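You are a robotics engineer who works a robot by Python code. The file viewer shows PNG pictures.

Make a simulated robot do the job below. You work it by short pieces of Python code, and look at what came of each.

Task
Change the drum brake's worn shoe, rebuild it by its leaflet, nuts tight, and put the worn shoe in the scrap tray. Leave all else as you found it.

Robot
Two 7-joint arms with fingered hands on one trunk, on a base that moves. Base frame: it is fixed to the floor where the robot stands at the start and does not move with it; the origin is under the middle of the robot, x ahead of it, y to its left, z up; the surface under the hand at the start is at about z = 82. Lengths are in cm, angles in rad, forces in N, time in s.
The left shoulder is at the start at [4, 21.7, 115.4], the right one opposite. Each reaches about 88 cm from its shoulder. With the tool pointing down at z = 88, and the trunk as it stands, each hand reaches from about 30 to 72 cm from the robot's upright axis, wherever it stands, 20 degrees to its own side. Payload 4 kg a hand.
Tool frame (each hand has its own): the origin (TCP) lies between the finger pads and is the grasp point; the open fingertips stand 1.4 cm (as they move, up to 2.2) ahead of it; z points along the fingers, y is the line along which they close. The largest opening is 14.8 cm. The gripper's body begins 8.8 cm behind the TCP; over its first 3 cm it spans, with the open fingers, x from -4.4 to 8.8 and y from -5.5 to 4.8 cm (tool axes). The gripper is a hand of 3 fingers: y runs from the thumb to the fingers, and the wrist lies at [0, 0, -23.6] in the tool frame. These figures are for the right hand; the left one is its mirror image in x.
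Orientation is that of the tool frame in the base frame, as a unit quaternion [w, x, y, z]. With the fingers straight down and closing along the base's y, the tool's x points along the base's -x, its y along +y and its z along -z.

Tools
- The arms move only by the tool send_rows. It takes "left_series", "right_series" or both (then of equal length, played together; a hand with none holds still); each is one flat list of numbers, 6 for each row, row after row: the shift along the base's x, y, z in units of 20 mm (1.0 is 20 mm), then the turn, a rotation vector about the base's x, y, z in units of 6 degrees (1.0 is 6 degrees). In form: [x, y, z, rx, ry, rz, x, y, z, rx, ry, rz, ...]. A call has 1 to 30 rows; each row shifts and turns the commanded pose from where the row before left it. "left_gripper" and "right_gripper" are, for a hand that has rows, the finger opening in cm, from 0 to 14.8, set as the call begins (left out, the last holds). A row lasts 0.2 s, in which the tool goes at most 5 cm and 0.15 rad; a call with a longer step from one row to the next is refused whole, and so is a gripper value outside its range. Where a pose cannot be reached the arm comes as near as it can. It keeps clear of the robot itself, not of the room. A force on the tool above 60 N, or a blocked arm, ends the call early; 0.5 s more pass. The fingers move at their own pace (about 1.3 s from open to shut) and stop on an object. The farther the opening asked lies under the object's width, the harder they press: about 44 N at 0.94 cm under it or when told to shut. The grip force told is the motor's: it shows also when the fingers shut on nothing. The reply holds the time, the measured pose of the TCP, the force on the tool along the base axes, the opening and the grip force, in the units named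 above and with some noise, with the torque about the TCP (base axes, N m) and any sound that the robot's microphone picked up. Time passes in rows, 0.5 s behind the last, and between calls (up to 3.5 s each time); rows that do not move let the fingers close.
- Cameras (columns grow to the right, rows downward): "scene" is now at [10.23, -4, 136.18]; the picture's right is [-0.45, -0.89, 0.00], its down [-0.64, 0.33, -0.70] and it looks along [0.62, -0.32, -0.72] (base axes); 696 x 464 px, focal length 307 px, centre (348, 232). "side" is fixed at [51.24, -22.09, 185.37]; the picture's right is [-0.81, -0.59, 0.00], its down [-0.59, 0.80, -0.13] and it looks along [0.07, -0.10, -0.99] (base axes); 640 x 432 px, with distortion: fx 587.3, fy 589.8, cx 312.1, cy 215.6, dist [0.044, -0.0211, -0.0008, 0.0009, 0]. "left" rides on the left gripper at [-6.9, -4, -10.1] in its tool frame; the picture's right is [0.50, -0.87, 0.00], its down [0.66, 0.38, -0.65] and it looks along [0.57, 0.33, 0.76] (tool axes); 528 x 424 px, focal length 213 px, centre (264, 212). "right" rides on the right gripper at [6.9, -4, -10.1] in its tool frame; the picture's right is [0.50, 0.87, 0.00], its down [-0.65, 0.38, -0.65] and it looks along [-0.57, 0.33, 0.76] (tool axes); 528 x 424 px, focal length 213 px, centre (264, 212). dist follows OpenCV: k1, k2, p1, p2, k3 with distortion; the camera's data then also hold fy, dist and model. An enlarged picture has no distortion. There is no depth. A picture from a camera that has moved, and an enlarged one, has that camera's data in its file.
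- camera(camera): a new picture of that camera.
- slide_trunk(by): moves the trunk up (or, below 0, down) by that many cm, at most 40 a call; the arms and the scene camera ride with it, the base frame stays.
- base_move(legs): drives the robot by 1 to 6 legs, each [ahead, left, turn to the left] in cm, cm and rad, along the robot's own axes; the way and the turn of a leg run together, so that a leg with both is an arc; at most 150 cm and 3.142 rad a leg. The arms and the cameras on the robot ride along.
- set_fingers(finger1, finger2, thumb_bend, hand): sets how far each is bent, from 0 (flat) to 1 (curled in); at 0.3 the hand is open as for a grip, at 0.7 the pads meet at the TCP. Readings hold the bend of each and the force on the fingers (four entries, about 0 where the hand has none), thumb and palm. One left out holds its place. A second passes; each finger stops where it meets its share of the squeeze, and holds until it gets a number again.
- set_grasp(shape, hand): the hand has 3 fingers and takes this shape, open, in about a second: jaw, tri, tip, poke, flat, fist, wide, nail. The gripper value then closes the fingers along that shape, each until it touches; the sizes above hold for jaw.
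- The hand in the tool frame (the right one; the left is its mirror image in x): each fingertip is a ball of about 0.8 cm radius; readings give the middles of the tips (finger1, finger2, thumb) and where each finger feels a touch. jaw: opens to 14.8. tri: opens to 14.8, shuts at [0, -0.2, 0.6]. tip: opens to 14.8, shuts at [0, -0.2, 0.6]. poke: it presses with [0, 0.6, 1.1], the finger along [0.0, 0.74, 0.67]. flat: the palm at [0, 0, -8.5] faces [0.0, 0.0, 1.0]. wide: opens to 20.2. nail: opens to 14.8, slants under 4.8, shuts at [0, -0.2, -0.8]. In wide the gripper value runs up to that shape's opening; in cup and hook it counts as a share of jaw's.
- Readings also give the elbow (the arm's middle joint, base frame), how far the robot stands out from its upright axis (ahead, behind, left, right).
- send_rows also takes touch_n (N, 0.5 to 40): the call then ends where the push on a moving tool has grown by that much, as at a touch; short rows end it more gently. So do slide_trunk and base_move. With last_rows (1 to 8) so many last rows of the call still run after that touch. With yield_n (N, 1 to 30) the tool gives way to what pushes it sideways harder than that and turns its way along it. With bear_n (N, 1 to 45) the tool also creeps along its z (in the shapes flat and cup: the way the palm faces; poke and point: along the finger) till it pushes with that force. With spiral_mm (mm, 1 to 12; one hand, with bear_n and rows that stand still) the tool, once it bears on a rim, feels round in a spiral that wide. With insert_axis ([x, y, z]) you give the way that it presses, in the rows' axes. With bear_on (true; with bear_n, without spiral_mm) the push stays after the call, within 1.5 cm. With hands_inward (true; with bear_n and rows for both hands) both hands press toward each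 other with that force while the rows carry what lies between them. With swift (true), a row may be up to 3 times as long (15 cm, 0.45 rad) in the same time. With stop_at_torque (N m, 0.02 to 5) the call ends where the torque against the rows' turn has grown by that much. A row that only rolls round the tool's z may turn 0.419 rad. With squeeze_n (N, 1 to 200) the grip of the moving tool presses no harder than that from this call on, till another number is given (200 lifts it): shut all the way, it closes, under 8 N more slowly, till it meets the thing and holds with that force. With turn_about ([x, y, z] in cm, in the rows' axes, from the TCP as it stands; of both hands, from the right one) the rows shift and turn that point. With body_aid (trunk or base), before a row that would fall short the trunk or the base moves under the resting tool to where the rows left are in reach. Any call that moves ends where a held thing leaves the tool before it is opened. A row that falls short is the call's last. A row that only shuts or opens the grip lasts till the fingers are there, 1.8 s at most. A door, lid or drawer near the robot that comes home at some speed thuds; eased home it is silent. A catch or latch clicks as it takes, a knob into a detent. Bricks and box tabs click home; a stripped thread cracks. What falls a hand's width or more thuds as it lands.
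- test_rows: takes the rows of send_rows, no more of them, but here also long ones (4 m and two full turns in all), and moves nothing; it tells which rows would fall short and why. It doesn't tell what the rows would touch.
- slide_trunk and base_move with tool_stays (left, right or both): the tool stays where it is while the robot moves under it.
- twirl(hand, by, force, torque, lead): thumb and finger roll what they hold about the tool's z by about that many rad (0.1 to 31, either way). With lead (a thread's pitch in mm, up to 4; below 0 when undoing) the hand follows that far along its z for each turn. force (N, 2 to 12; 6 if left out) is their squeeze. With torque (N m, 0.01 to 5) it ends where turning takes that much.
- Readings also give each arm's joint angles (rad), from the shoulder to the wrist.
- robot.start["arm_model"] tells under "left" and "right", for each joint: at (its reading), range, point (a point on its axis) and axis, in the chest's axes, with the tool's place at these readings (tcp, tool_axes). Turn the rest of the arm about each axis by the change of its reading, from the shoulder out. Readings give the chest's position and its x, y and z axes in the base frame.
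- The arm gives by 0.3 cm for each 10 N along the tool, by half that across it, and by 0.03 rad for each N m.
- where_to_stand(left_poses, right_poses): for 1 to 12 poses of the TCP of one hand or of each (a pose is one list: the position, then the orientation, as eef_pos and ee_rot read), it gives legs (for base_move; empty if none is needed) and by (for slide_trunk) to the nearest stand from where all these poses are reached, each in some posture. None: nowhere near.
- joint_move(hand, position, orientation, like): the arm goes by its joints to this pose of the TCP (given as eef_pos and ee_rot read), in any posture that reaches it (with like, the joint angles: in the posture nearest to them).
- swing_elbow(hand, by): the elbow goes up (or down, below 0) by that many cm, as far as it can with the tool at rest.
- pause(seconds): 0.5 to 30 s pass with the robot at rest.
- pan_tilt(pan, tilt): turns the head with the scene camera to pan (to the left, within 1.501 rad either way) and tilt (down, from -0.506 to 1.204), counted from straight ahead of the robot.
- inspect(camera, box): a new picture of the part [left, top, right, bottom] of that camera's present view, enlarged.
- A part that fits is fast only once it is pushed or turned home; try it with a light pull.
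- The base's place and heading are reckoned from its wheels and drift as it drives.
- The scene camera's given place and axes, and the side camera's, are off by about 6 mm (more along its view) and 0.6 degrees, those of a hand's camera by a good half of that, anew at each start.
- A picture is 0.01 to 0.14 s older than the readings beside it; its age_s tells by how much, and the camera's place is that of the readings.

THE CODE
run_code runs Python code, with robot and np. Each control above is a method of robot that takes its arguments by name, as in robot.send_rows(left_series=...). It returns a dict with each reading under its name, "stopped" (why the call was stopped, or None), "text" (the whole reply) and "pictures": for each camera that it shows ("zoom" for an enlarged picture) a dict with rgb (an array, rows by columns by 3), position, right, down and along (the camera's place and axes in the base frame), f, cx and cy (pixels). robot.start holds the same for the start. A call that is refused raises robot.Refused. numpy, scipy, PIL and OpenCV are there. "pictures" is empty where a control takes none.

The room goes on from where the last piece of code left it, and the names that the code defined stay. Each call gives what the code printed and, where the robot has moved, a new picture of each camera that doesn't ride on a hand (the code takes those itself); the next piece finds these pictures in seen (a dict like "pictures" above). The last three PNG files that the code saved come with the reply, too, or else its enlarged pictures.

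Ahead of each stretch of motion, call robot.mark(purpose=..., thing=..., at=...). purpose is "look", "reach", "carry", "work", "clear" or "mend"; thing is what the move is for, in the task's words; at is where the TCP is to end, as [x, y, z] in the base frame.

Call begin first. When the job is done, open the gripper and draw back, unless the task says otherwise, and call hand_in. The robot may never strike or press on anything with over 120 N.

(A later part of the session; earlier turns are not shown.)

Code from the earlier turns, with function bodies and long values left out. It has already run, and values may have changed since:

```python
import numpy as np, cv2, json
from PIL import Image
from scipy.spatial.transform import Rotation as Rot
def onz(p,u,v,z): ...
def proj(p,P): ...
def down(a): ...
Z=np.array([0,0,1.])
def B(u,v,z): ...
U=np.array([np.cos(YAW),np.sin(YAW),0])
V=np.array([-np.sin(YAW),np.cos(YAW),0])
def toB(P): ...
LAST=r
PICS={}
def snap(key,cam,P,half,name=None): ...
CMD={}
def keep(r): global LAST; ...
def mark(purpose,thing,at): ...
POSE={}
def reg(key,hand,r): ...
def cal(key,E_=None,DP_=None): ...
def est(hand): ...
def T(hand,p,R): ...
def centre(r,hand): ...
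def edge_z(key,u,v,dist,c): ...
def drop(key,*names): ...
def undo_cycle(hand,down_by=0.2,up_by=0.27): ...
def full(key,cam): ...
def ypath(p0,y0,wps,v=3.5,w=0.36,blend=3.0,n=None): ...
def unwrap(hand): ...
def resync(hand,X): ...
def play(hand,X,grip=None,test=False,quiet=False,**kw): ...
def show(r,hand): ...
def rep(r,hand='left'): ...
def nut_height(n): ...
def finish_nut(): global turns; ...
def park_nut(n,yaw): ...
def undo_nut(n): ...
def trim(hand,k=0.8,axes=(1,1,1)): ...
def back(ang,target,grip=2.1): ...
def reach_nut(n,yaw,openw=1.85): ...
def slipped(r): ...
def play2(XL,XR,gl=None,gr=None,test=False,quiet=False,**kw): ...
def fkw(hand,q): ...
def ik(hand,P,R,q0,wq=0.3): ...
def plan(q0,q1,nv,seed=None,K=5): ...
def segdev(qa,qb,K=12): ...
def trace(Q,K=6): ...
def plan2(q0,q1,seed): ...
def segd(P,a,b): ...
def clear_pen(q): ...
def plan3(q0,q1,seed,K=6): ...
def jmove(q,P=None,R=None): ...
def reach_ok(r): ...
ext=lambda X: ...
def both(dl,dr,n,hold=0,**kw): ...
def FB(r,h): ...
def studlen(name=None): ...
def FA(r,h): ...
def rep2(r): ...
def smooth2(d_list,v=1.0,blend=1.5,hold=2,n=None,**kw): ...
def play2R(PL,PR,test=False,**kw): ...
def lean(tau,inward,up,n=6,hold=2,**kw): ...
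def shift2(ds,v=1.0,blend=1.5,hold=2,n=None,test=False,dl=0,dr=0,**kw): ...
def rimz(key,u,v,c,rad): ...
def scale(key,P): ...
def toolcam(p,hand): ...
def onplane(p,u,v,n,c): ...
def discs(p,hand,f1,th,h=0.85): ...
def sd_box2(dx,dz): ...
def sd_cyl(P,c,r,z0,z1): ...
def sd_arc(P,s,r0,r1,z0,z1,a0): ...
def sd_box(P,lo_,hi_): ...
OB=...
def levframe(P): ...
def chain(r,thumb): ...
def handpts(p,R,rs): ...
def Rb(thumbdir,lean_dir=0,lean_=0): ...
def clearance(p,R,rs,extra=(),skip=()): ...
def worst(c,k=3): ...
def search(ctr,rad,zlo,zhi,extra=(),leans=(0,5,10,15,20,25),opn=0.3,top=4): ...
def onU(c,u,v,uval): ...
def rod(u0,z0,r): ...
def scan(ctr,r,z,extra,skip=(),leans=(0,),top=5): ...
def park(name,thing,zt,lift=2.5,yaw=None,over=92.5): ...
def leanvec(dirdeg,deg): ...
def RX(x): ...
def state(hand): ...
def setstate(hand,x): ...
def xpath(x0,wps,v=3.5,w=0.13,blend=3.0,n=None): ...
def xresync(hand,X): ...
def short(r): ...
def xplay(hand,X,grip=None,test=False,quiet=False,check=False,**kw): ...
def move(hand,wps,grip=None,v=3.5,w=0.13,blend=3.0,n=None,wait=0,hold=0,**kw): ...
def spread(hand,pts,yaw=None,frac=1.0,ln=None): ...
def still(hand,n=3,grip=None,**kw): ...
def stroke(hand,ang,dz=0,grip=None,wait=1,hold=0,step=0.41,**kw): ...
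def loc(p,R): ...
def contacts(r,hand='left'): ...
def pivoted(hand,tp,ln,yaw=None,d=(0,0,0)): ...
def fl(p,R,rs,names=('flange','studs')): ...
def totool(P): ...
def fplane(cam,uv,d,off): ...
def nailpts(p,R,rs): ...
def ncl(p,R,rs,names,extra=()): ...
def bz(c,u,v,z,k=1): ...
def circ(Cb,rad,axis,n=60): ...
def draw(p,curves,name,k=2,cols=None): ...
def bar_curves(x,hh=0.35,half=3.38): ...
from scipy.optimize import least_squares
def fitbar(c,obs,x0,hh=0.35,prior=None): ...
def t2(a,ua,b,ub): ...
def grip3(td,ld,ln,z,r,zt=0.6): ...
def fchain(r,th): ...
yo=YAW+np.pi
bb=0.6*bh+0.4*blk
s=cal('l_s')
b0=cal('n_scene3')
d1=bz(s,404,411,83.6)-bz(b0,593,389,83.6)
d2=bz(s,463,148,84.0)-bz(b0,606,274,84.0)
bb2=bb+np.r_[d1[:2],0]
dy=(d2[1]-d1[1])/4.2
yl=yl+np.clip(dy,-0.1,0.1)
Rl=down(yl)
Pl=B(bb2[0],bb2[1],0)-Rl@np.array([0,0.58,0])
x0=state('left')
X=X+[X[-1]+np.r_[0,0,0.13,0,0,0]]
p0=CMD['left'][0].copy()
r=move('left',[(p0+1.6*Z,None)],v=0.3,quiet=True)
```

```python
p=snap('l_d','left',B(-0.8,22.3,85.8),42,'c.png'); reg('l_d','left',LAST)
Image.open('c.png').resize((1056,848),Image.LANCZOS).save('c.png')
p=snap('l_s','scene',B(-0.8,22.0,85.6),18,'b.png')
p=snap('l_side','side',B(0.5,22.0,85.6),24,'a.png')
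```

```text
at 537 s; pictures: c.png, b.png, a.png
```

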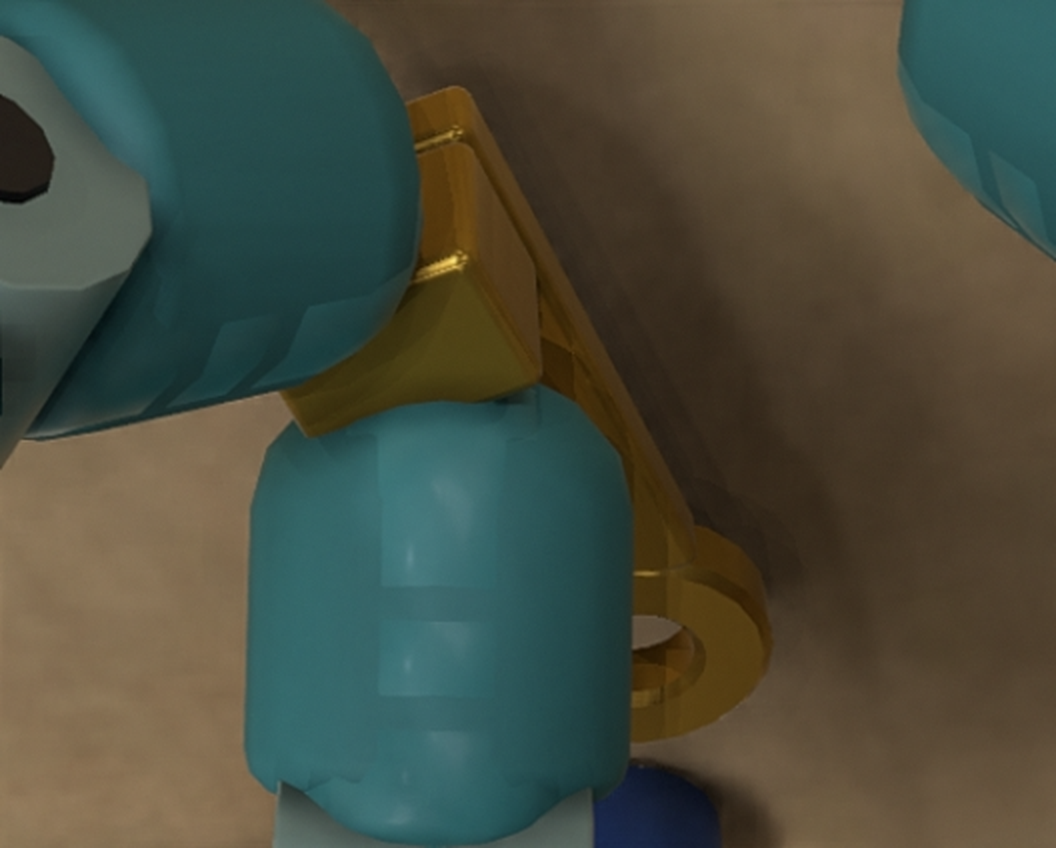

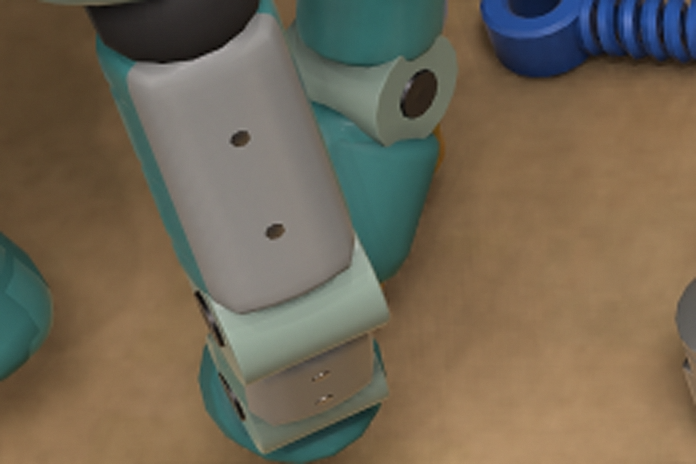

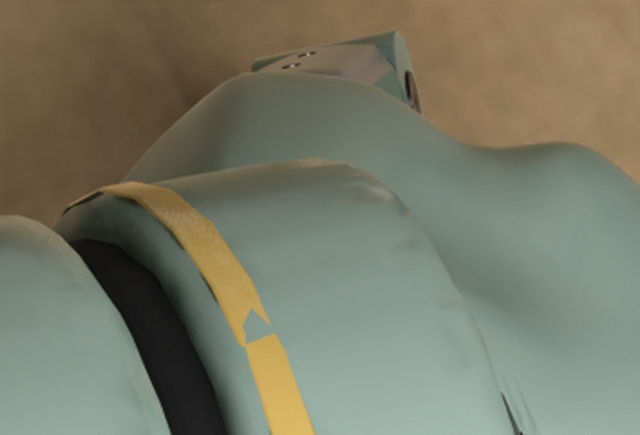

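```python
ct=toolcam(PICS['l_d'],'left')
def lever_pts(x,Q):
    Rm=Rot.from_euler('xyz',x[3:6]).as_matrix()@np.diag([1,-1,-1.]); return x[:3]+np.array(Q,float)@Rm.T
tt=np.linspace(0,2*np.pi,80)
def lring(r,z): return np.c_[r*np.cos(tt),r*np.sin(tt),z+0*tt]
def cdist(A,q):
    d=A[1:]-A[:-1]; t=np.clip(((q-A[:-1])*d).sum(1)/(d*d).sum(1),0,1); return np.linalg.norm(A[:-1]+t[:,None]*d-q,axis=1).min()
def fitlever(ct,corners,ringp,borep,k=2,x0=None):
    def res(x):
        o=list((proj(ct,lever_pts(x,[c for c,_ in corners]))-np.array([q for _,q in corners])/k).ravel())
        A=proj(ct,lever_pts(x,lring(0.84,0.43))); o+=[cdist(A,np.array(q)/k) for q in ringp]
        A=proj(ct,lever_pts(x,lring(0.43,0.45))); o+=[cdist(A,np.array(q)/k) for q in borep]
        bc=lever_pts(x,[[-3.73,0,1.2]])[0]; o+=[(bc[0]-0.07)*20,(bc[2]-0.72)*15]
        return o
    s=least_squares(res,x0 if x0 is not None else np.array([3.8,0.5,1.9,0,0,0.])); return s.x,np.sqrt(np.mean(s.fun**2))
cor=[((-4.2,0.59,0.02),(465,86)),((-4.2,0.59,0.45),(465,133)),((-4.19,0.58,1.39),(467,258)),((-3.26,0.58,1.39),(541,383)),((-3.26,-0.58,1.39),(308,437))]
xl,e=fitlever(ct,cor,[(768,655),(750,700),(700,733),(640,741),(745,605),(700,574)],[(706,660),(690,630),(680,697),(640,707)])
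print(xl[:3],np.degrees(xl[3:]),e,'block top',lever_pts(xl,[[-3.73,0,1.4]]))
draw(ct,[lever_pts(xl,lring(0.84,0.43)),lever_pts(xl,lring(0.39,0.45)),lever_pts(xl,lring(0.39,0.0)),lever_pts(xl,[c for c,_ in cor])],'c.png')
```

```text
[3.689 0.443 2.084] [ 3.069 -3.741  6.82 ] 2.346474928410513 block top [[0.074 0.087 0.446]]
at 537 s; pictures: c.png
```

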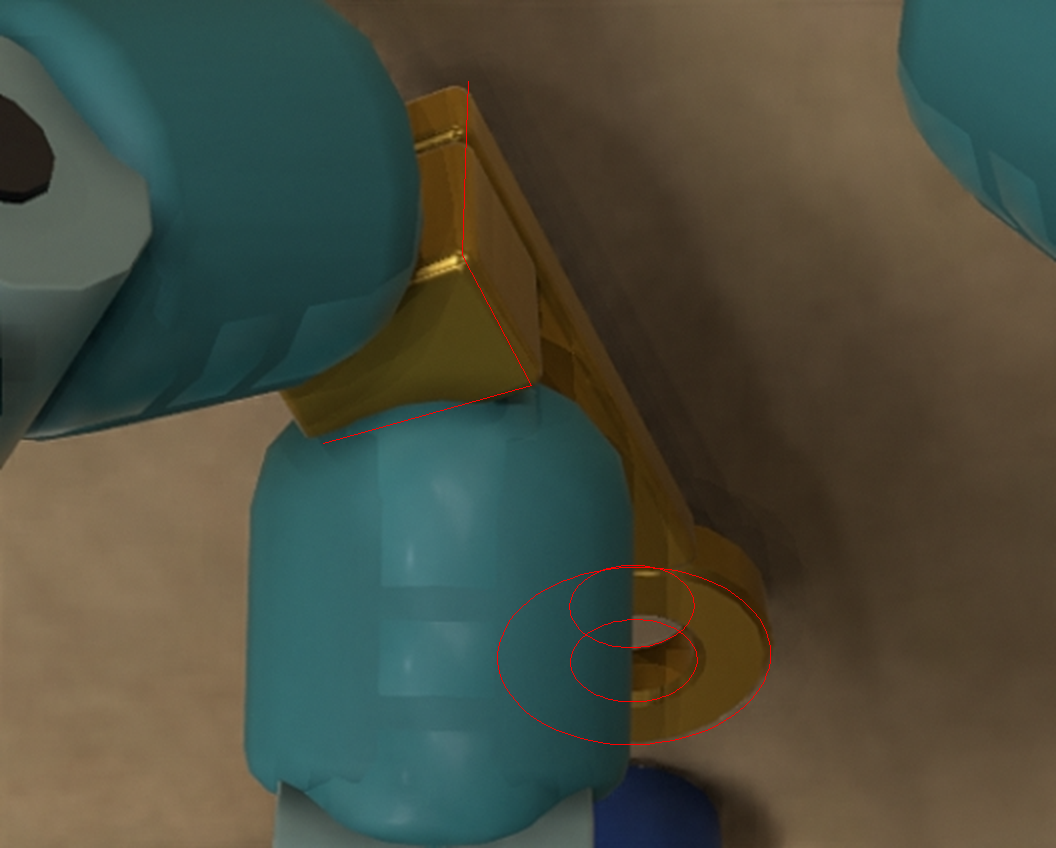

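```python
def fitlever2(ct,k=2):
    def res(x):
        w,L1,L0,H=x[6:10]
        P=lambda Q:proj(ct,lever_pts(x,Q))*k+(k-1)/2
        o=list((P([(L0,w,0.0),(L0,w,0.45),(L0,w,H),(L1,w,H)])-np.array([(468,86),(467,134),(468,258),(543,384)])).ravel())
        for Q,pts in (([(L0-1,-w,H),(L1+1,-w,H)],[(281,393),(305,433)]),([(L0,w,H),(L0,-w,H)],[(415,276)]),([(L0,w,0.45),(L0,-w,0.45)],[(415,149)]),([(L0,w,0),(L0,-w,0)],[(408,101)]),([(L1,w,H),(L1,-w,H)],[(315,438),(500,398)]),([(L0,w,0),(0,w,0)],[(560,262),(690,515)]),([(L1,w,0.45),(L1,w,H)],[(538,275)])):
            A=P(Q); o+=[cdist(A,np.array(q,float)) for q in pts]
        A=P(lring(0.84,0.42)); o+=[cdist(A,np.array(q,float)) for q in [(772,645),(752,700),(700,733),(640,742),(748,603),(700,572)]]
        A=P(lring(0.84,0.03)); o+=[cdist(A,np.array(q,float)) for q in [(700,526),(745,552)]]
        A=P(lring(0.43,0.45)); o+=[cdist(A,np.array(q,float)) for q in [(706,660),(690,628),(680,697),(640,708)]]
        A=P(lring(0.38,0.02)); o+=[cdist(A,np.array(q,float)) for q in [(640,649),(665,641)]]
        bc=lever_pts(x,[[(L0+L1)/2,0,1.2]])[0]; o+=[(bc[0]-0.07)*30,(w-0.6)*100,(L1+3.26)*100,(L0+4.2)*100,(H-1.4)*100]
        return o
    s=least_squares(res,np.r_[3.8,0.5,1.9,0,0,0.,0.6,-3.26,-4.2,1.4]); return s.x,np.sqrt(np.mean(s.fun**2))
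xl,e=fitlever2(ct); print(xl[:3],np.degrees(xl[3:6]),xl[6:],e,'block top',lever_pts(xl,[[-3.73,0,1.4]]))
w,L1,L0,H=xl[6:]
draw(ct,[lever_pts(xl,lring(0.84,0.43)),lever_pts(xl,lring(0.43,0.45)),lever_pts(xl,lring(0.38,0.0)),lever_pts(xl,[(0,w,0),(L0,w,0),(L0,w,H),(L1,w,H),(L1,-w,H),(L0,-w,H),(L0,w,H)])],'c.png')
```

```text
[3.653 0.418 2.043] [ 2.52  -4.109  6.442] [ 0.613 -3.274 -4.184  1.388] 2.6700285487568585 block top [[0.049 0.073 0.38 ]]
at 537 s; pictures: c.png
```

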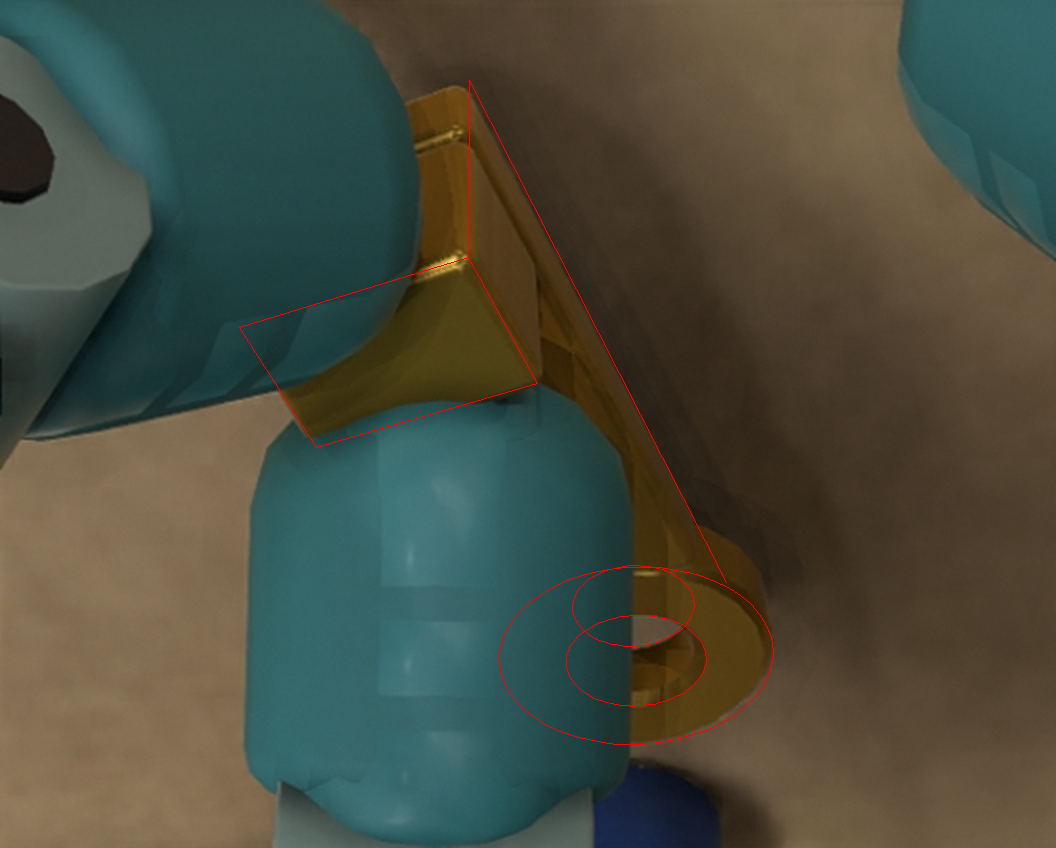

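```python
ringT=xl[:3].copy()
yl2=yo+np.radians(12.7+6.4); lnl=leanvec(195,4); Rl2=RX(np.r_[0,0,0,yl2,lnl])
Pring=lambda z:B(0.42,6.84,z)-Rl2@ringT
print(toB(Pring(85.8)),worst(clearance(*loc(Pring(86.05),Rl2),[1.15,1.2,3.6],extra=('pin',)),4),worst(clearance(*loc(Pring(86.05),Rl2),[1.7,1.7,3.6],extra=('pin',)),4))
print(trim('left')); p0=CMD['left'][0].copy()
mark('carry','lever',Pring(85.8))
r=move('left',[(np.r_[p0[:2],91.2]-0.5*V,None),(Pring(90.3)+1.5*V,yl2,lnl),(Pring(88.85),None)],v=[1.6,2.2,0.8],blend=1.5,hold=1,quiet=True); contacts(r)
print(trim('left'))
p=snap('l_d','left',B(-0.8,6.6,88.9),48,'c.png'); reg('l_d','left',LAST); print(toB(POSE['l_d'][1]))
Image.open('c.png').resize((1056,848),Image.LANCZOS).save('c.png')
p=snap('l_s','scene',B(-0.6,6.6,88.6),18,'b.png')
```

```text
[-3.298  6.005 87.582] [('posts', -0.09, 0), ('webL', 0.27, 0), ('rimL', 0.63, 2), ('pin', 0.75, 1)] [('posts', -0.47, 0), ('webL', 0.23, 0), ('pin', 0.57, 1), ('rimL', 0.63, 2)]
[-0.005  0.121  0.079]
t 539.9 tcp [-3.286  5.863 90.51 ] mF [-0.8, 0.5, -0.5] ff [7.3, 7.3, 0.0, 0.1, 0.1, 0.0] bend [0.69, 0.67, 0.55] w 2.36 
   tip [-4.075  5.267 89.689] touch [-3.521  5.409 89.851] dir [0.554 0.141 0.163] below -16
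   tip [-2.027  5.911 89.828] touch [-2.506  5.839 89.893] dir [-0.479 -0.072  0.065] below -8
   tip [-4.377  9.358 89.89 ] 
[-0.021 -0.097 -0.06 ]
[-3.276  5.883 90.556]
at 540 s; pictures: scene, side, c.png, b.png
```

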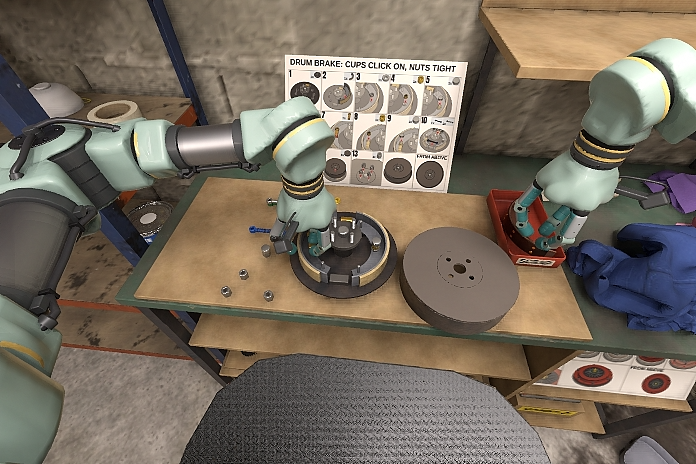

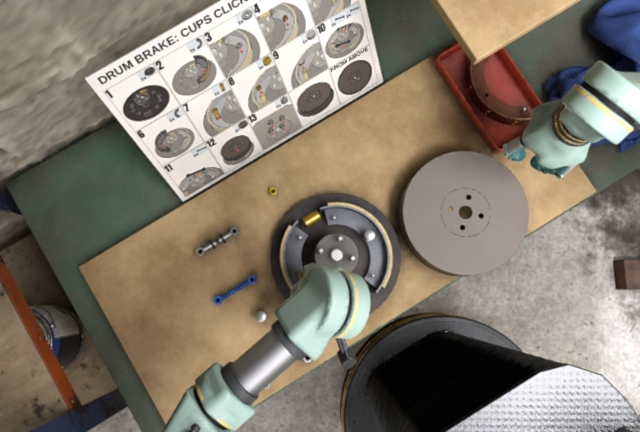

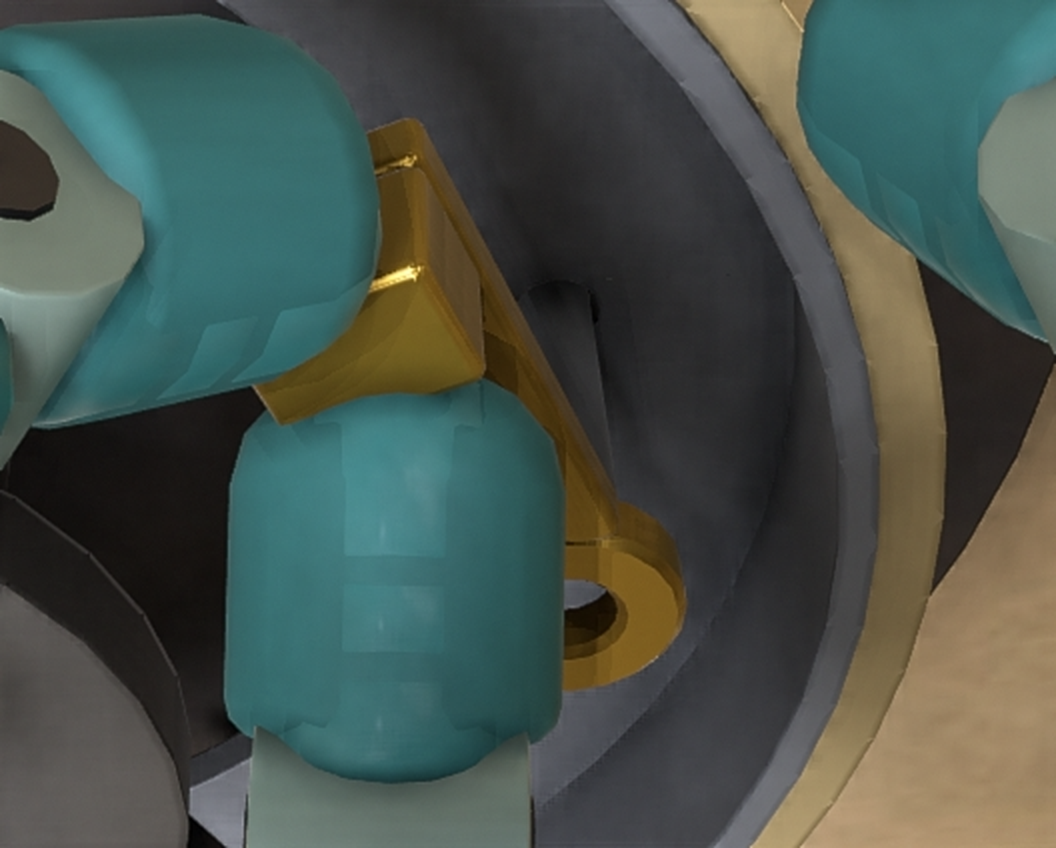

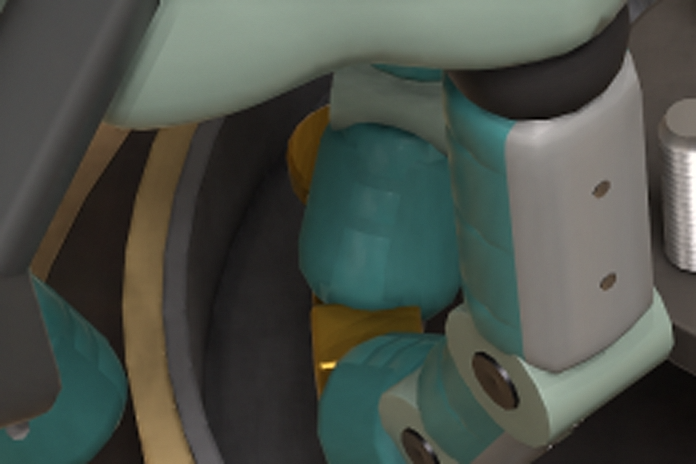

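```python
c=cal('l_d'); h,pp,RR=POSE['l_d']
W=lambda Q:pp+np.array(Q)@RR.T
def pincurves(u,v,z0=86.0,z1=88.35,r=0.3): return [circ([u,v,z],r,[0,0,1]) for z in np.linspace(z0,z1,5)]
draw(c,pincurves(0.42,6.84)+[W(lever_pts(xl,lring(0.84,0.43))),W(lever_pts(xl,lring(0.38,0.0)))],'c.png')
print('ring now',toB(W(ringT)),'pin base',bz(c,562,308,86.0,2),bz(c,562,308,85.85,2))
OB['posts']=lambda P:np.min([sd_cyl(P,q,0.25,86,88) for q in ((-5.69,3.46),(-5.85,-3.35),(5.82,3.69),(5.62,-2.95))],axis=0)
for ang in (12.7,9,6):
    for ln in (4,0,-3):
        R_=RX(np.r_[0,0,0,yo+np.radians(ang+6.4),leanvec(195,ln)]); P_=B(0.42,6.84,86.1)-R_@ringT
        print(ang,ln,worst(clearance(*loc(P_,R_),[1.15,1.2,3.6],extra=('pin',)),2),worst(clearance(*loc(P_,R_),[1.5,1.5,3.6],extra=('pin',)),2))
```

```text
ring now [ 0.442  6.74  88.787] pin base [ 0.4   6.96 86.  ] [ 0.53  6.96 85.85]
12.7 4 [('posts', -0.14, 0), ('webL', 0.32, 0)] [('posts', -0.37, 0), ('webL', 0.3, 0)]
12.7 0 [('posts', 0.25, 0), ('rimL', 0.61, 2)] [('posts', -0.02, 0), ('pin', 0.53, 1)]
12.7 -3 [('posts', 0.51, 0), ('pin', 0.56, 1)] [('posts', 0.26, 0), ('pin', 0.44, 1)]
9 4 [('posts', 0.05, 0), ('webL', 0.32, 0)] [('posts', -0.2, 0), ('webL', 0.29, 0)]
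9 0 [('posts', 0.38, 0), ('webL', 0.64, 0)] [('posts', 0.13, 0), ('pin', 0.54, 1)]
9 -3 [('pin', 0.56, 1), ('posts', 0.64, 0)] [('posts', 0.39, 0), ('pin', 0.44, 1)]
6 4 [('posts', 0.24, 0), ('webL', 0.31, 0)] [('posts', 0.04, 0), ('webL', 0.29, 0)]
6 0 [('posts', 0.55, 0), ('webL', 0.64, 0)] [('posts', 0.33, 0), ('pin', 0.54, 1)]
6 -3 [('pin', 0.55, 1), ('rimL', 0.69, 0)] [('pin', 0.44, 1), ('posts', 0.55, 0)]
at 540 s; pictures: c.png
```

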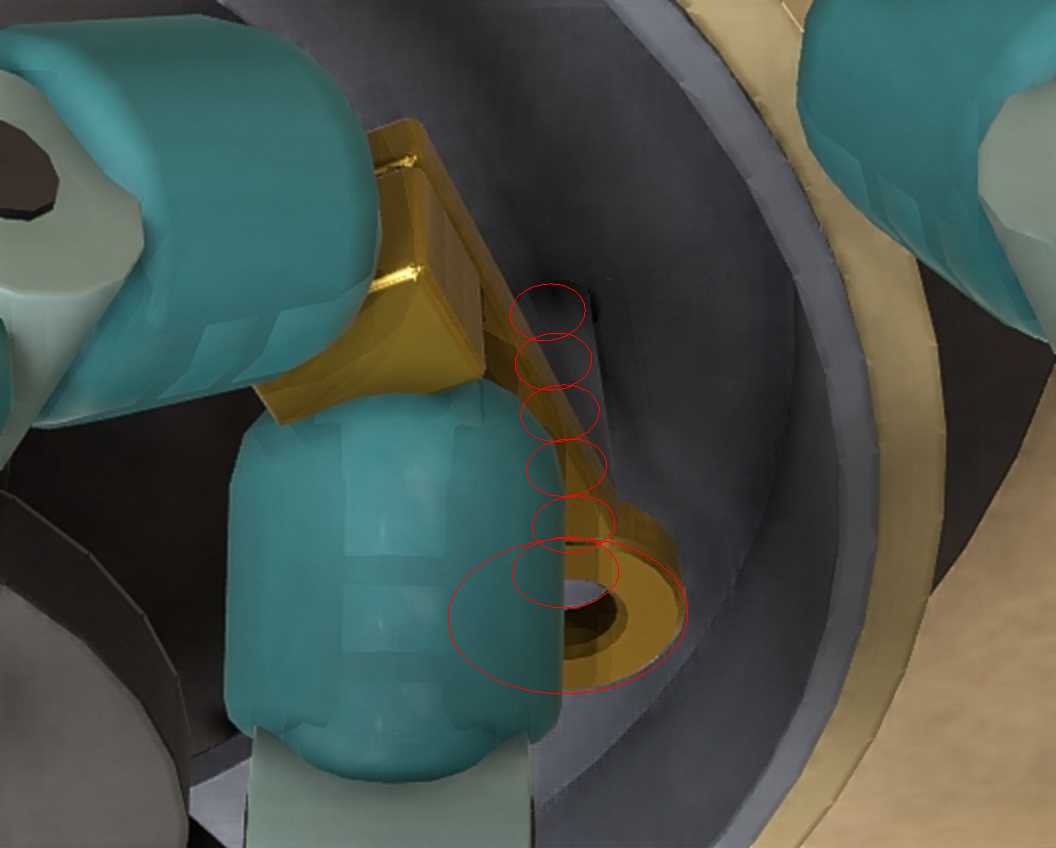

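```python
wp=pivoted('left',ringT,leanvec(195,1.0),yaw=yo+np.radians(10.3+6.4),d=0.01*U+0.16*V-0.15*Z)
print(toB(wp[0]),toB(CMD['left'][0]))
r=move('left',[wp,(wp[0]-1.1*Z,None)],v=0.14,w=0.025,blend=0.05,touch_n=1.5,quiet=True); contacts(r); print(r['left_wrist_torque'])
p=snap('l_d2','left',B(-0.8,6.6,88.0),48,'c.png'); reg('l_d2','left',LAST); print(toB(POSE['l_d2'][1]))
```

```text
[-3.206  6.244 90.618] [-3.281  5.907 90.571]
t 542.8 tcp [-3.149  6.297 89.56 ] mF [-0.1, 0.2, -1.0] ff [7.4, 7.2, 0.1, 0.0, 0.0, 0.1] bend [0.69, 0.67, 0.55] w 2.36 
   tip [-4.002  5.722 88.789] touch [-3.393  5.985 88.782] dir [ 0.61   0.263 -0.007] below 1
   tip [-1.928  6.293 88.811] touch [-2.515  6.225 88.84 ] dir [-0.587 -0.067  0.029] below -3
   tip [-4.147  9.823 88.959] 
[0.02, 0.01, -0.03]
[-3.173  6.27  89.615]
at 543 s; pictures: scene, side, c.png
```

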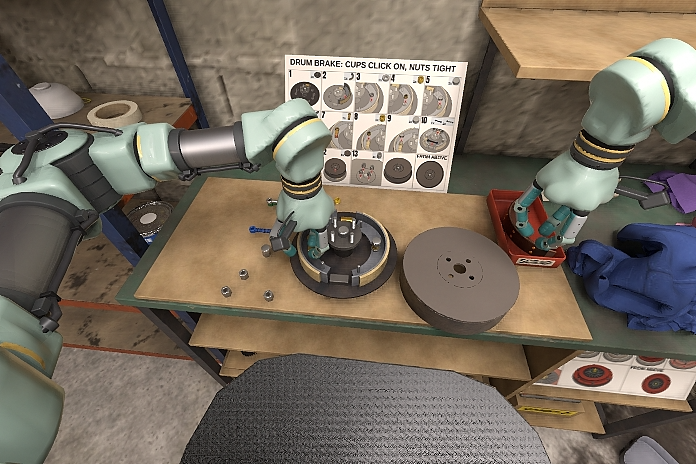

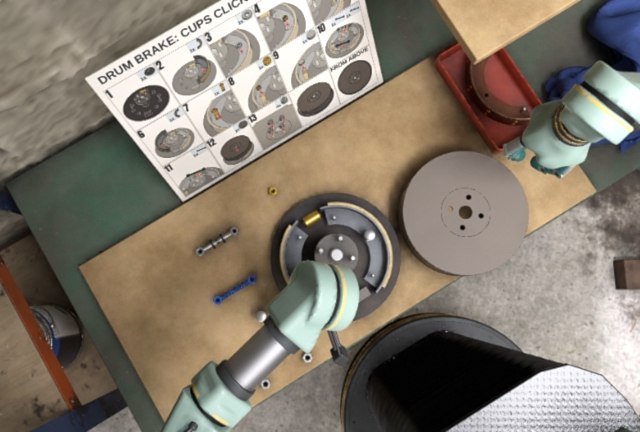

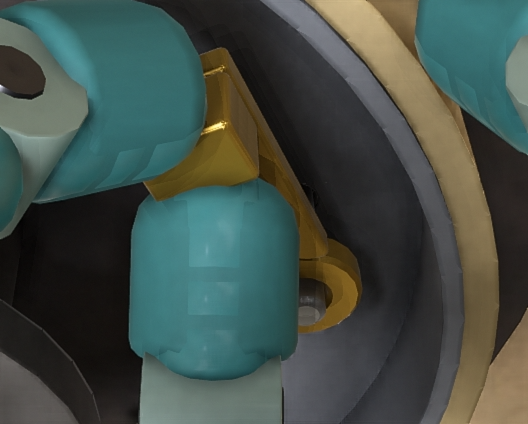

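```python
p0=CMD['left'][0].copy()
r=move('left',[(p0-1.4*Z,None),(p0-2.4*Z,None)],v=[0.35,0.16],blend=0.1,touch_n=2,quiet=True); contacts(r)
assert r['left_eef_pos'][2]<88.0
mark('clear','lever',CMD['left'][0]+2.6*Z)
r=keep(robot.set_fingers(finger1=0.652,finger2=0.652,hand='left')); contacts(r)
p0=CMD['left'][0].copy()
YS=np.array([15.88,3.53])
Py=B(YS[0],YS[1]+0.8,85.05)
mark('reach','yellow spring',Py)
r=move('left',[(p0+2.7*Z,None),(B(0,7.6,91.8),yo+0.2,(0,0)),(B(12,6,91.3),yo),(Py+4*Z,None),(Py+1.9*Z,None)],v=[0.8,1.8,2.8,2,0.9],blend=1.2,squeeze_n=8,quiet=True); contacts(r); print(r['left_fingertips'])
print(trim('left'))
p=snap('y_d','left',B(15.9,3.5,84.5),60,'c.png'); reg('y_d','left',LAST); print(toB(POSE['y_d'][1]))
p=snap('y_side3','side',B(-1.2,6.5,87),24,'a.png')
p=snap('y_scene3','scene',B(-0.8,6.6,87.3),18,'b.png')
```

```text
t 545.2 tcp [-3.238  6.25  87.87 ] mF [-0.8, -0.4, 1.3] ff [8.2, 8.9, 0.0, 0.0, 0.0, 0.1] bend [0.69, 0.67, 0.55] w 2.36 stopped in row 9 (left hand): the force on the tool changed by as much as was asked; the commanded pose now lies on the row's line, as far along as the tool got
   tip [-4.091  5.675 87.099] touch [-3.467  5.952 87.173] dir [0.625 0.277 0.074] below -6
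   tip [-1.997  6.241 87.221] touch [-2.557  6.037 86.979] dir [-0.56  -0.204 -0.242] below 22
   tip [-4.236  9.776 87.269] 
t 546.7 tcp [-3.255  6.265 87.86 ] mF [0.23, 0.09, 1.26] ff [0.2, 0.3, 0.0, 0.0, 0.0, 0.0] bend [0.66, 0.66, 0.55] w 2.77 
   tip [-4.274  5.406 87.146] 
   tip [-1.849  6.159 87.222] touch [-2.054  5.805 86.136] dir [-0.205 -0.354 -1.086] below 69
   tip [-4.254  9.789 87.252] 
t 551.0 tcp [15.982  4.159 86.84 ] mF [-0.4, 0.5, -0.2] ff [0.0, 0.0, 0.0, 0.1, 0.0, 0.1] bend [0.65, 0.64, 0.55] w 3.16 
   tip [14.522  3.307 86.165] 
   tip [17.513  3.258 86.228] 
   tip [16.024  7.823 86.236] 
[[-1.47, 0.84, 0.67], [1.52, 0.92, 0.61], [0.08, -3.66, 0.62]]
[-0.036 -0.121 -0.118]
[15.896  4.174 86.803]
at 551 s; pictures: scene, side, c.png, a.png, b.png
```

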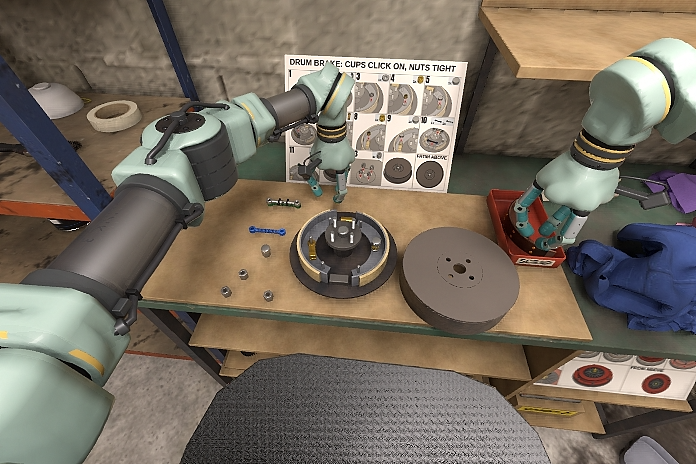

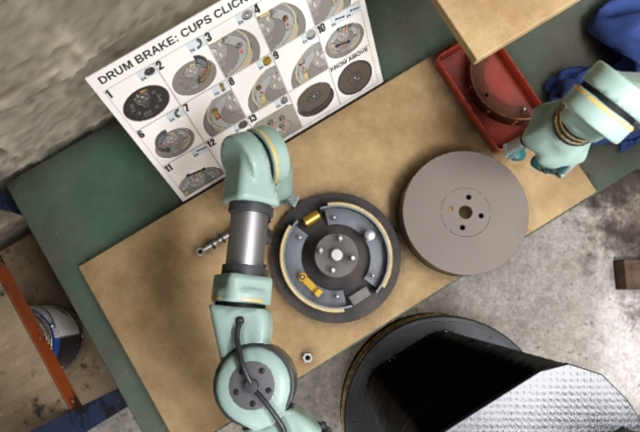

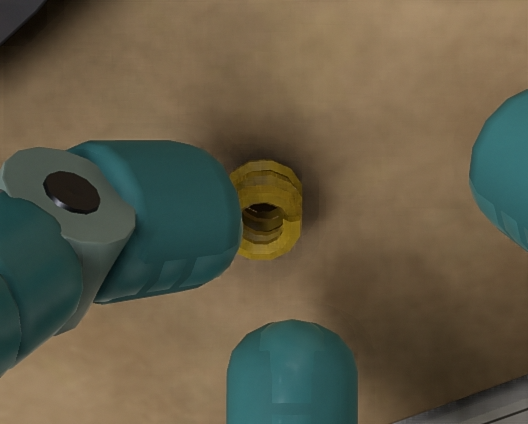

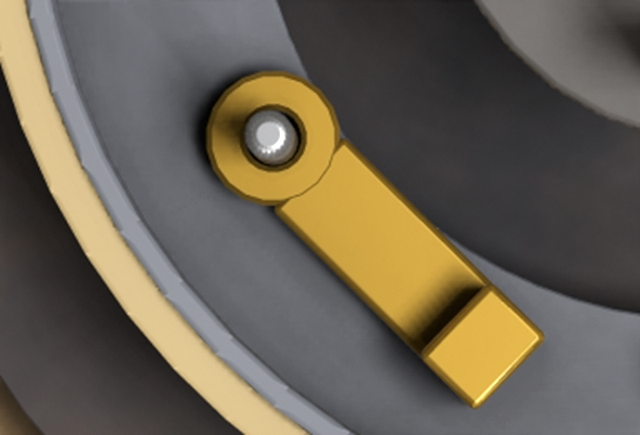

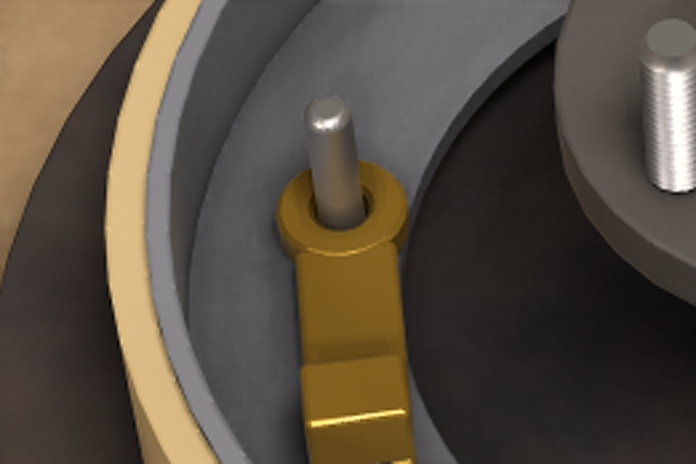

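```python
print('pin',t2(cal('y_side3'),(270,135),cal('y_scene3'),(328,110)))
c=cal('y_d'); sp=bz(c,261,223,84.6); print(sp,bz(c,261,223,84.45))
sp=0.7*sp[:2]+0.3*YS
Py=B(sp[0],sp[1]+0.80,85.05); print(toB(Py))
r=move('left',[(Py+0.8*Z,None),(Py,None)],v=[0.5,0.22],blend=0.2,touch_n=1.5,quiet=True); contacts(r)
p=snap('y_d','left',B(15.9,3.5,84.5),60,'c.png'); reg('y_d','left',LAST); print(toB(POSE['y_d'][1]))
```

```text
pin (array([ 0.38,  6.91, 88.46]), [0.0, 0.0])
[15.91  3.57 84.6 ] [15.99  3.51 84.45]
[15.901  4.358 85.05 ]
t 553.1 tcp [15.809  4.478 85.09 ] mF [0.0, -0.7, -0.5] ff [0.0, 0.0, 0.0, 0.1, 0.0, 0.0] bend [0.65, 0.64, 0.55] w 3.16 
   tip [14.349  3.625 84.415] 
   tip [17.34   3.577 84.478] 
   tip [15.851  8.141 84.486] 
[15.852  4.431 85.113]
at 553 s; pictures: scene, side, c.png
```

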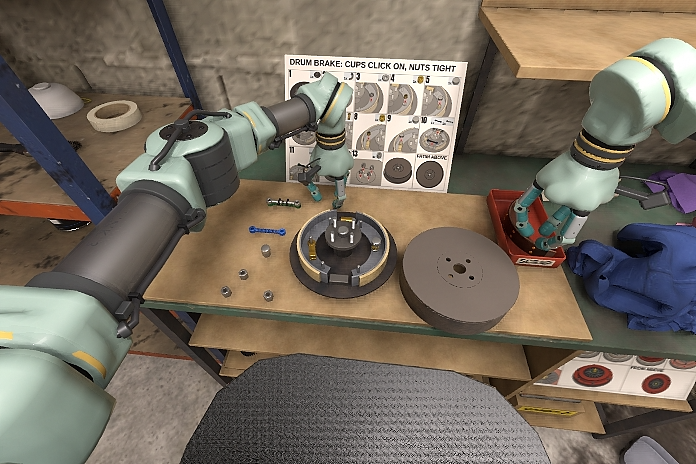

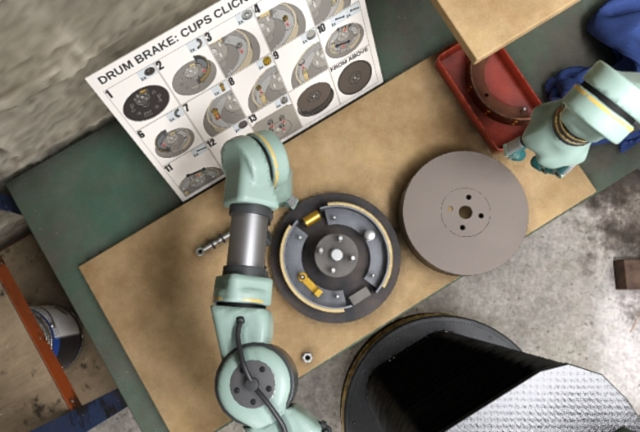

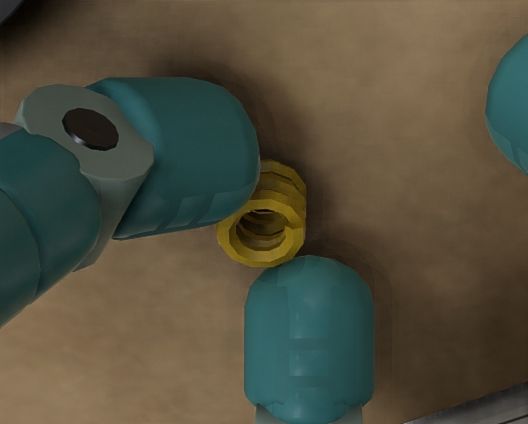

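```python
c=cal('y_d'); h,pp,RR=POSE['y_d']
for z in (84.75,84.6,84.45): 
    st=RR.T@(onz(c,261,232,z)-pp); print(z,st,np.linalg.norm(onz(c,217,232,z)-onz(c,305,232,z)))
st=RR.T@(onz(c,261,232,84.6)-pp); d=np.clip(np.array([st[0],st[1]-0.80,0]),-0.2,0.2); dw=RR@d; print(dw)
r=move('left',[(CMD['left'][0]+np.r_[dw[:2],-0.12],None)],n=1,quiet=True); contacts(r)
r=keep(robot.set_fingers(finger1=0.69,finger2=0.69,hand='left')); contacts(r); print(r['left_fingertips'],r.get('left_touch'))
p=snap('y_d','left',B(15.9,3.5,84.5),60,'c.png'); reg('y_d','left',LAST); print(toB(POSE['y_d'][1]))
```

```text
84.75 [-0.091  0.772  0.361] 1.2779814463826524
84.6 [0.009 0.843 0.511] 1.296243762506018
84.45 [0.109 0.915 0.661] 1.3145060786293858
[-0.008 -0.044 -0.   ]
t 553.7 tcp [15.935  4.486 85.01 ] mF [-0.5, -0.9, 0.2] ff [0.0, 0.0, 0.0, 0.0, 0.0, 0.0] bend [0.65, 0.64, 0.55] w 3.16 
   tip [14.475  3.633 84.335] 
   tip [17.466  3.585 84.398] 
   tip [15.977  8.149 84.406] 
t 554.9 tcp [15.995  4.446 85.02 ] mF [0.09, 0.04, 0.7] ff [2.6, 2.4, 0.1, 0.0, 0.1, 0.0] bend [0.66, 0.65, 0.55] w 2.97 
   tip [14.674  3.713 84.196] touch [15.262  3.88  84.168] dir [ 0.588  0.166 -0.029] below 3
   tip [17.263  3.791 84.24 ] touch [16.634  3.724 84.269] dir [-0.629 -0.067  0.029] below -3
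   tip [16.037  8.108 84.409] 
[[-1.33, 0.72, 0.82], [1.26, 0.67, 0.78], [0.08, -3.66, 0.62]] [[-0.74, 0.56, 0.85], [0.63, 0.73, 0.75], None]
[15.967  4.412 85.059]
at 555 s; pictures: scene, side, c.png
```

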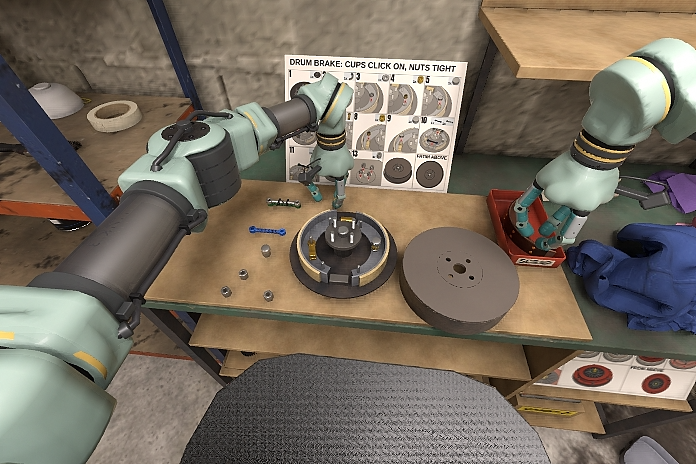

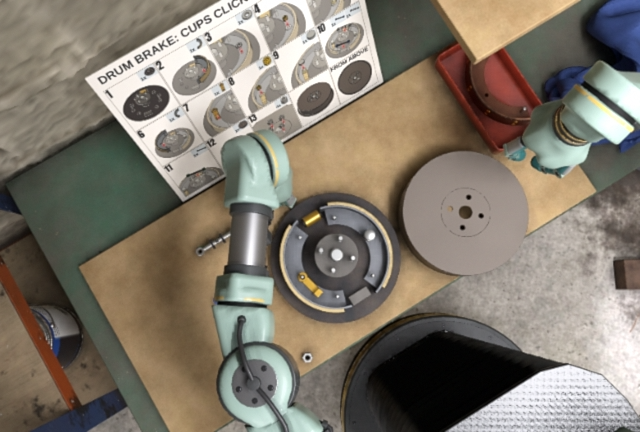

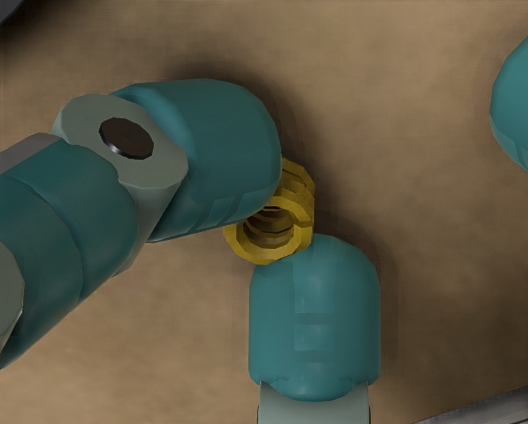

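```python
print(trim('left')); p0=CMD['left'][0].copy()
Pp=B(0.44,6.92+0.76,87.9)
mark('carry','yellow spring',Pp)
r=move('left',[(p0+1.5*Z,None),(B(14.5,4.8,91.3),None),(B(8,7.3,91.7),None),(Pp+3.7*Z+1.0*U,None),(Pp+2.55*Z,None)],v=[0.6,1.8,2,2,0.7],blend=1.2,hold=1,quiet=True); contacts(r); print(r['left_fingertips'])
print(trim('left'))
p=snap('y_d','left',B(0.4,6.9,88.8),42,'c.png'); reg('y_d','left',LAST); print(toB(POSE['y_d'][1]))
Image.open('c.png').resize((1056,848),Image.LANCZOS).save('c.png')
```

```text
[0.071 0.055 0.103]
t 559.3 tcp [ 0.385  7.694 90.34 ] mF [0.2, -0.4, -0.4] ff [2.5, 2.4, 0.0, 0.0, 0.0, 0.0] bend [0.66, 0.65, 0.55] w 2.95 
   tip [-0.936  6.962 89.516] touch [-0.306  6.949 89.477] dir [ 0.63  -0.013 -0.039] below 4
   tip [ 1.694  6.9   89.47 ] touch [ 0.985  6.882 89.499] dir [-0.71  -0.018  0.029] below -2
   tip [ 0.427 11.356 89.729] 
[[-1.33, 0.72, 0.82], [1.3, 0.81, 0.87], [0.08, -3.66, 0.62]]
[-0.002  0.04  -0.056]
[ 0.419  7.725 90.38 ]
at 559 s; pictures: scene, side, c.png
```

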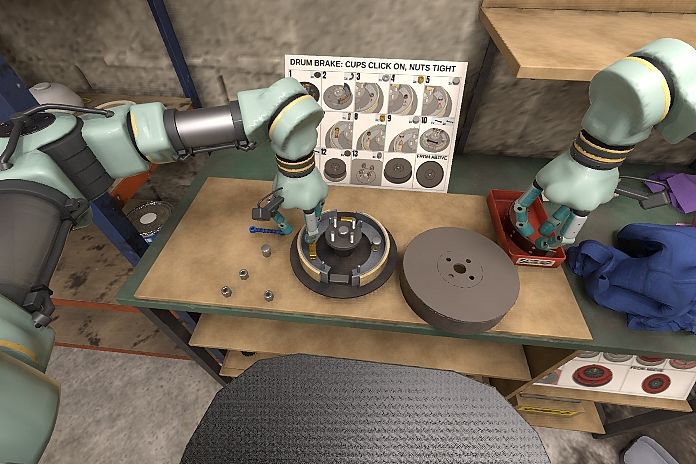

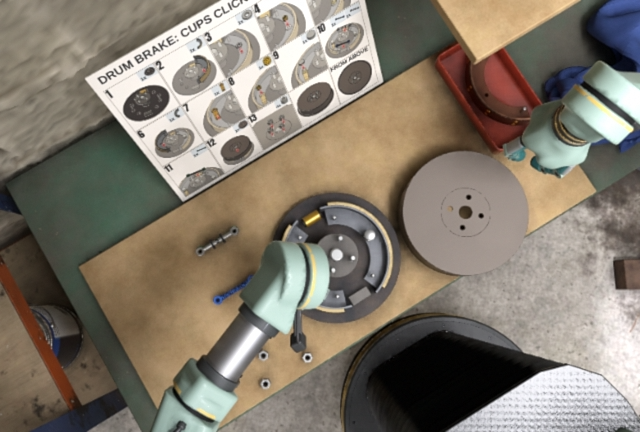

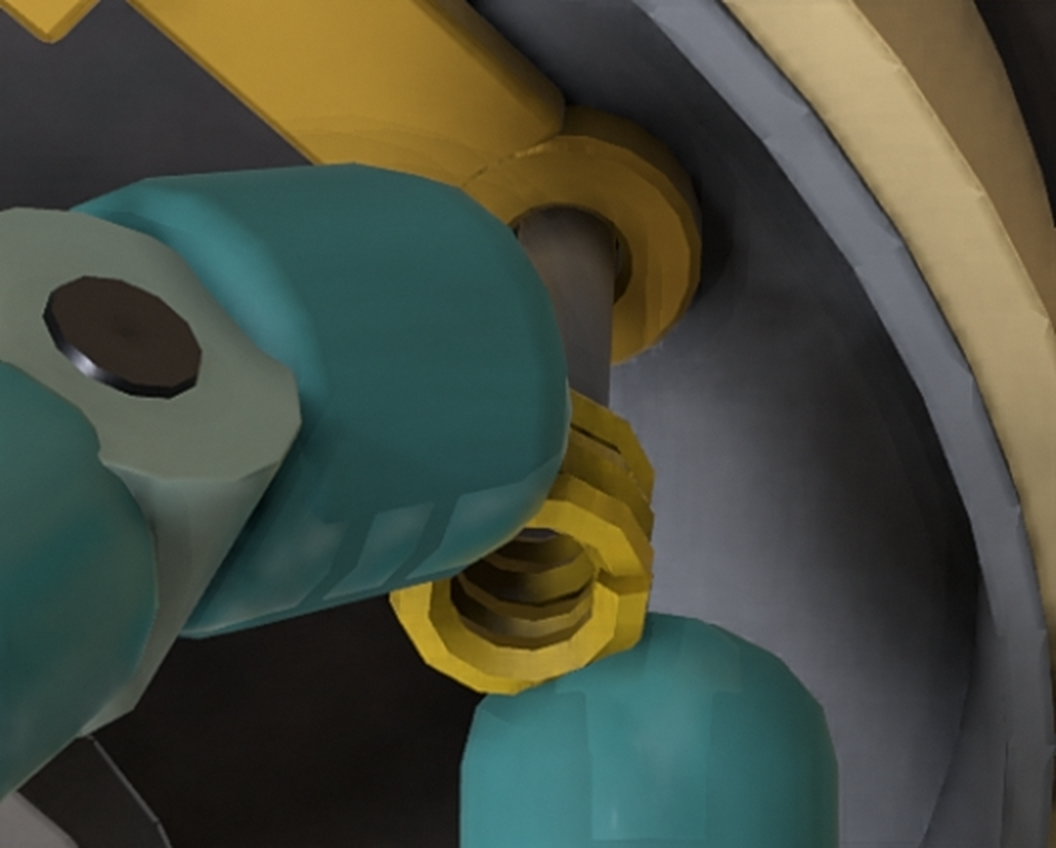

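```python
c=cal('y_d'); h,pp,RR=POSE['y_d']
zt=pp[2]-0.5
for z in (zt+0.1,zt,zt-0.1): print(z,bz(c,520,588,z,2),np.linalg.norm(onz(c,195,294,z)-onz(c,325,294,z)))
for z in (86.5,86.35): print('pin',bz(c,566,251,z,2),'ring',bz(c,572,250,z,2),np.linalg.norm(onz(c,572/2,125,z)-onz(c,700/2,125,z)))
st=bz(c,520,588,zt,2); pn=bz(c,566,251,86.4,2)
draw(c,pincurves(pn[0],pn[1],86.4,88.33)+[circ(st,0.66,[0,0,1]),circ(st-[0,0,1.15],0.66,[0,0,1]),circ(st-[0,0,1.15],0.385,[0,0,1])],'c.png')
```

```text
89.97963328488817 [ 0.26  7.   89.98] 1.309627031114773
89.87963328488817 [ 0.32  6.96 89.88] 1.3220618724618651
89.77963328488818 [ 0.39  6.91 89.78] 1.334496713808965
pin [ 0.46  7.01 86.5 ] ring [ 0.47  7.04 86.5 ] 0.775496239808164
pin [ 0.53  6.95 86.35] ring [ 0.55  6.99 86.35] 0.7837982794013931
at 559 s; pictures: c.png
```

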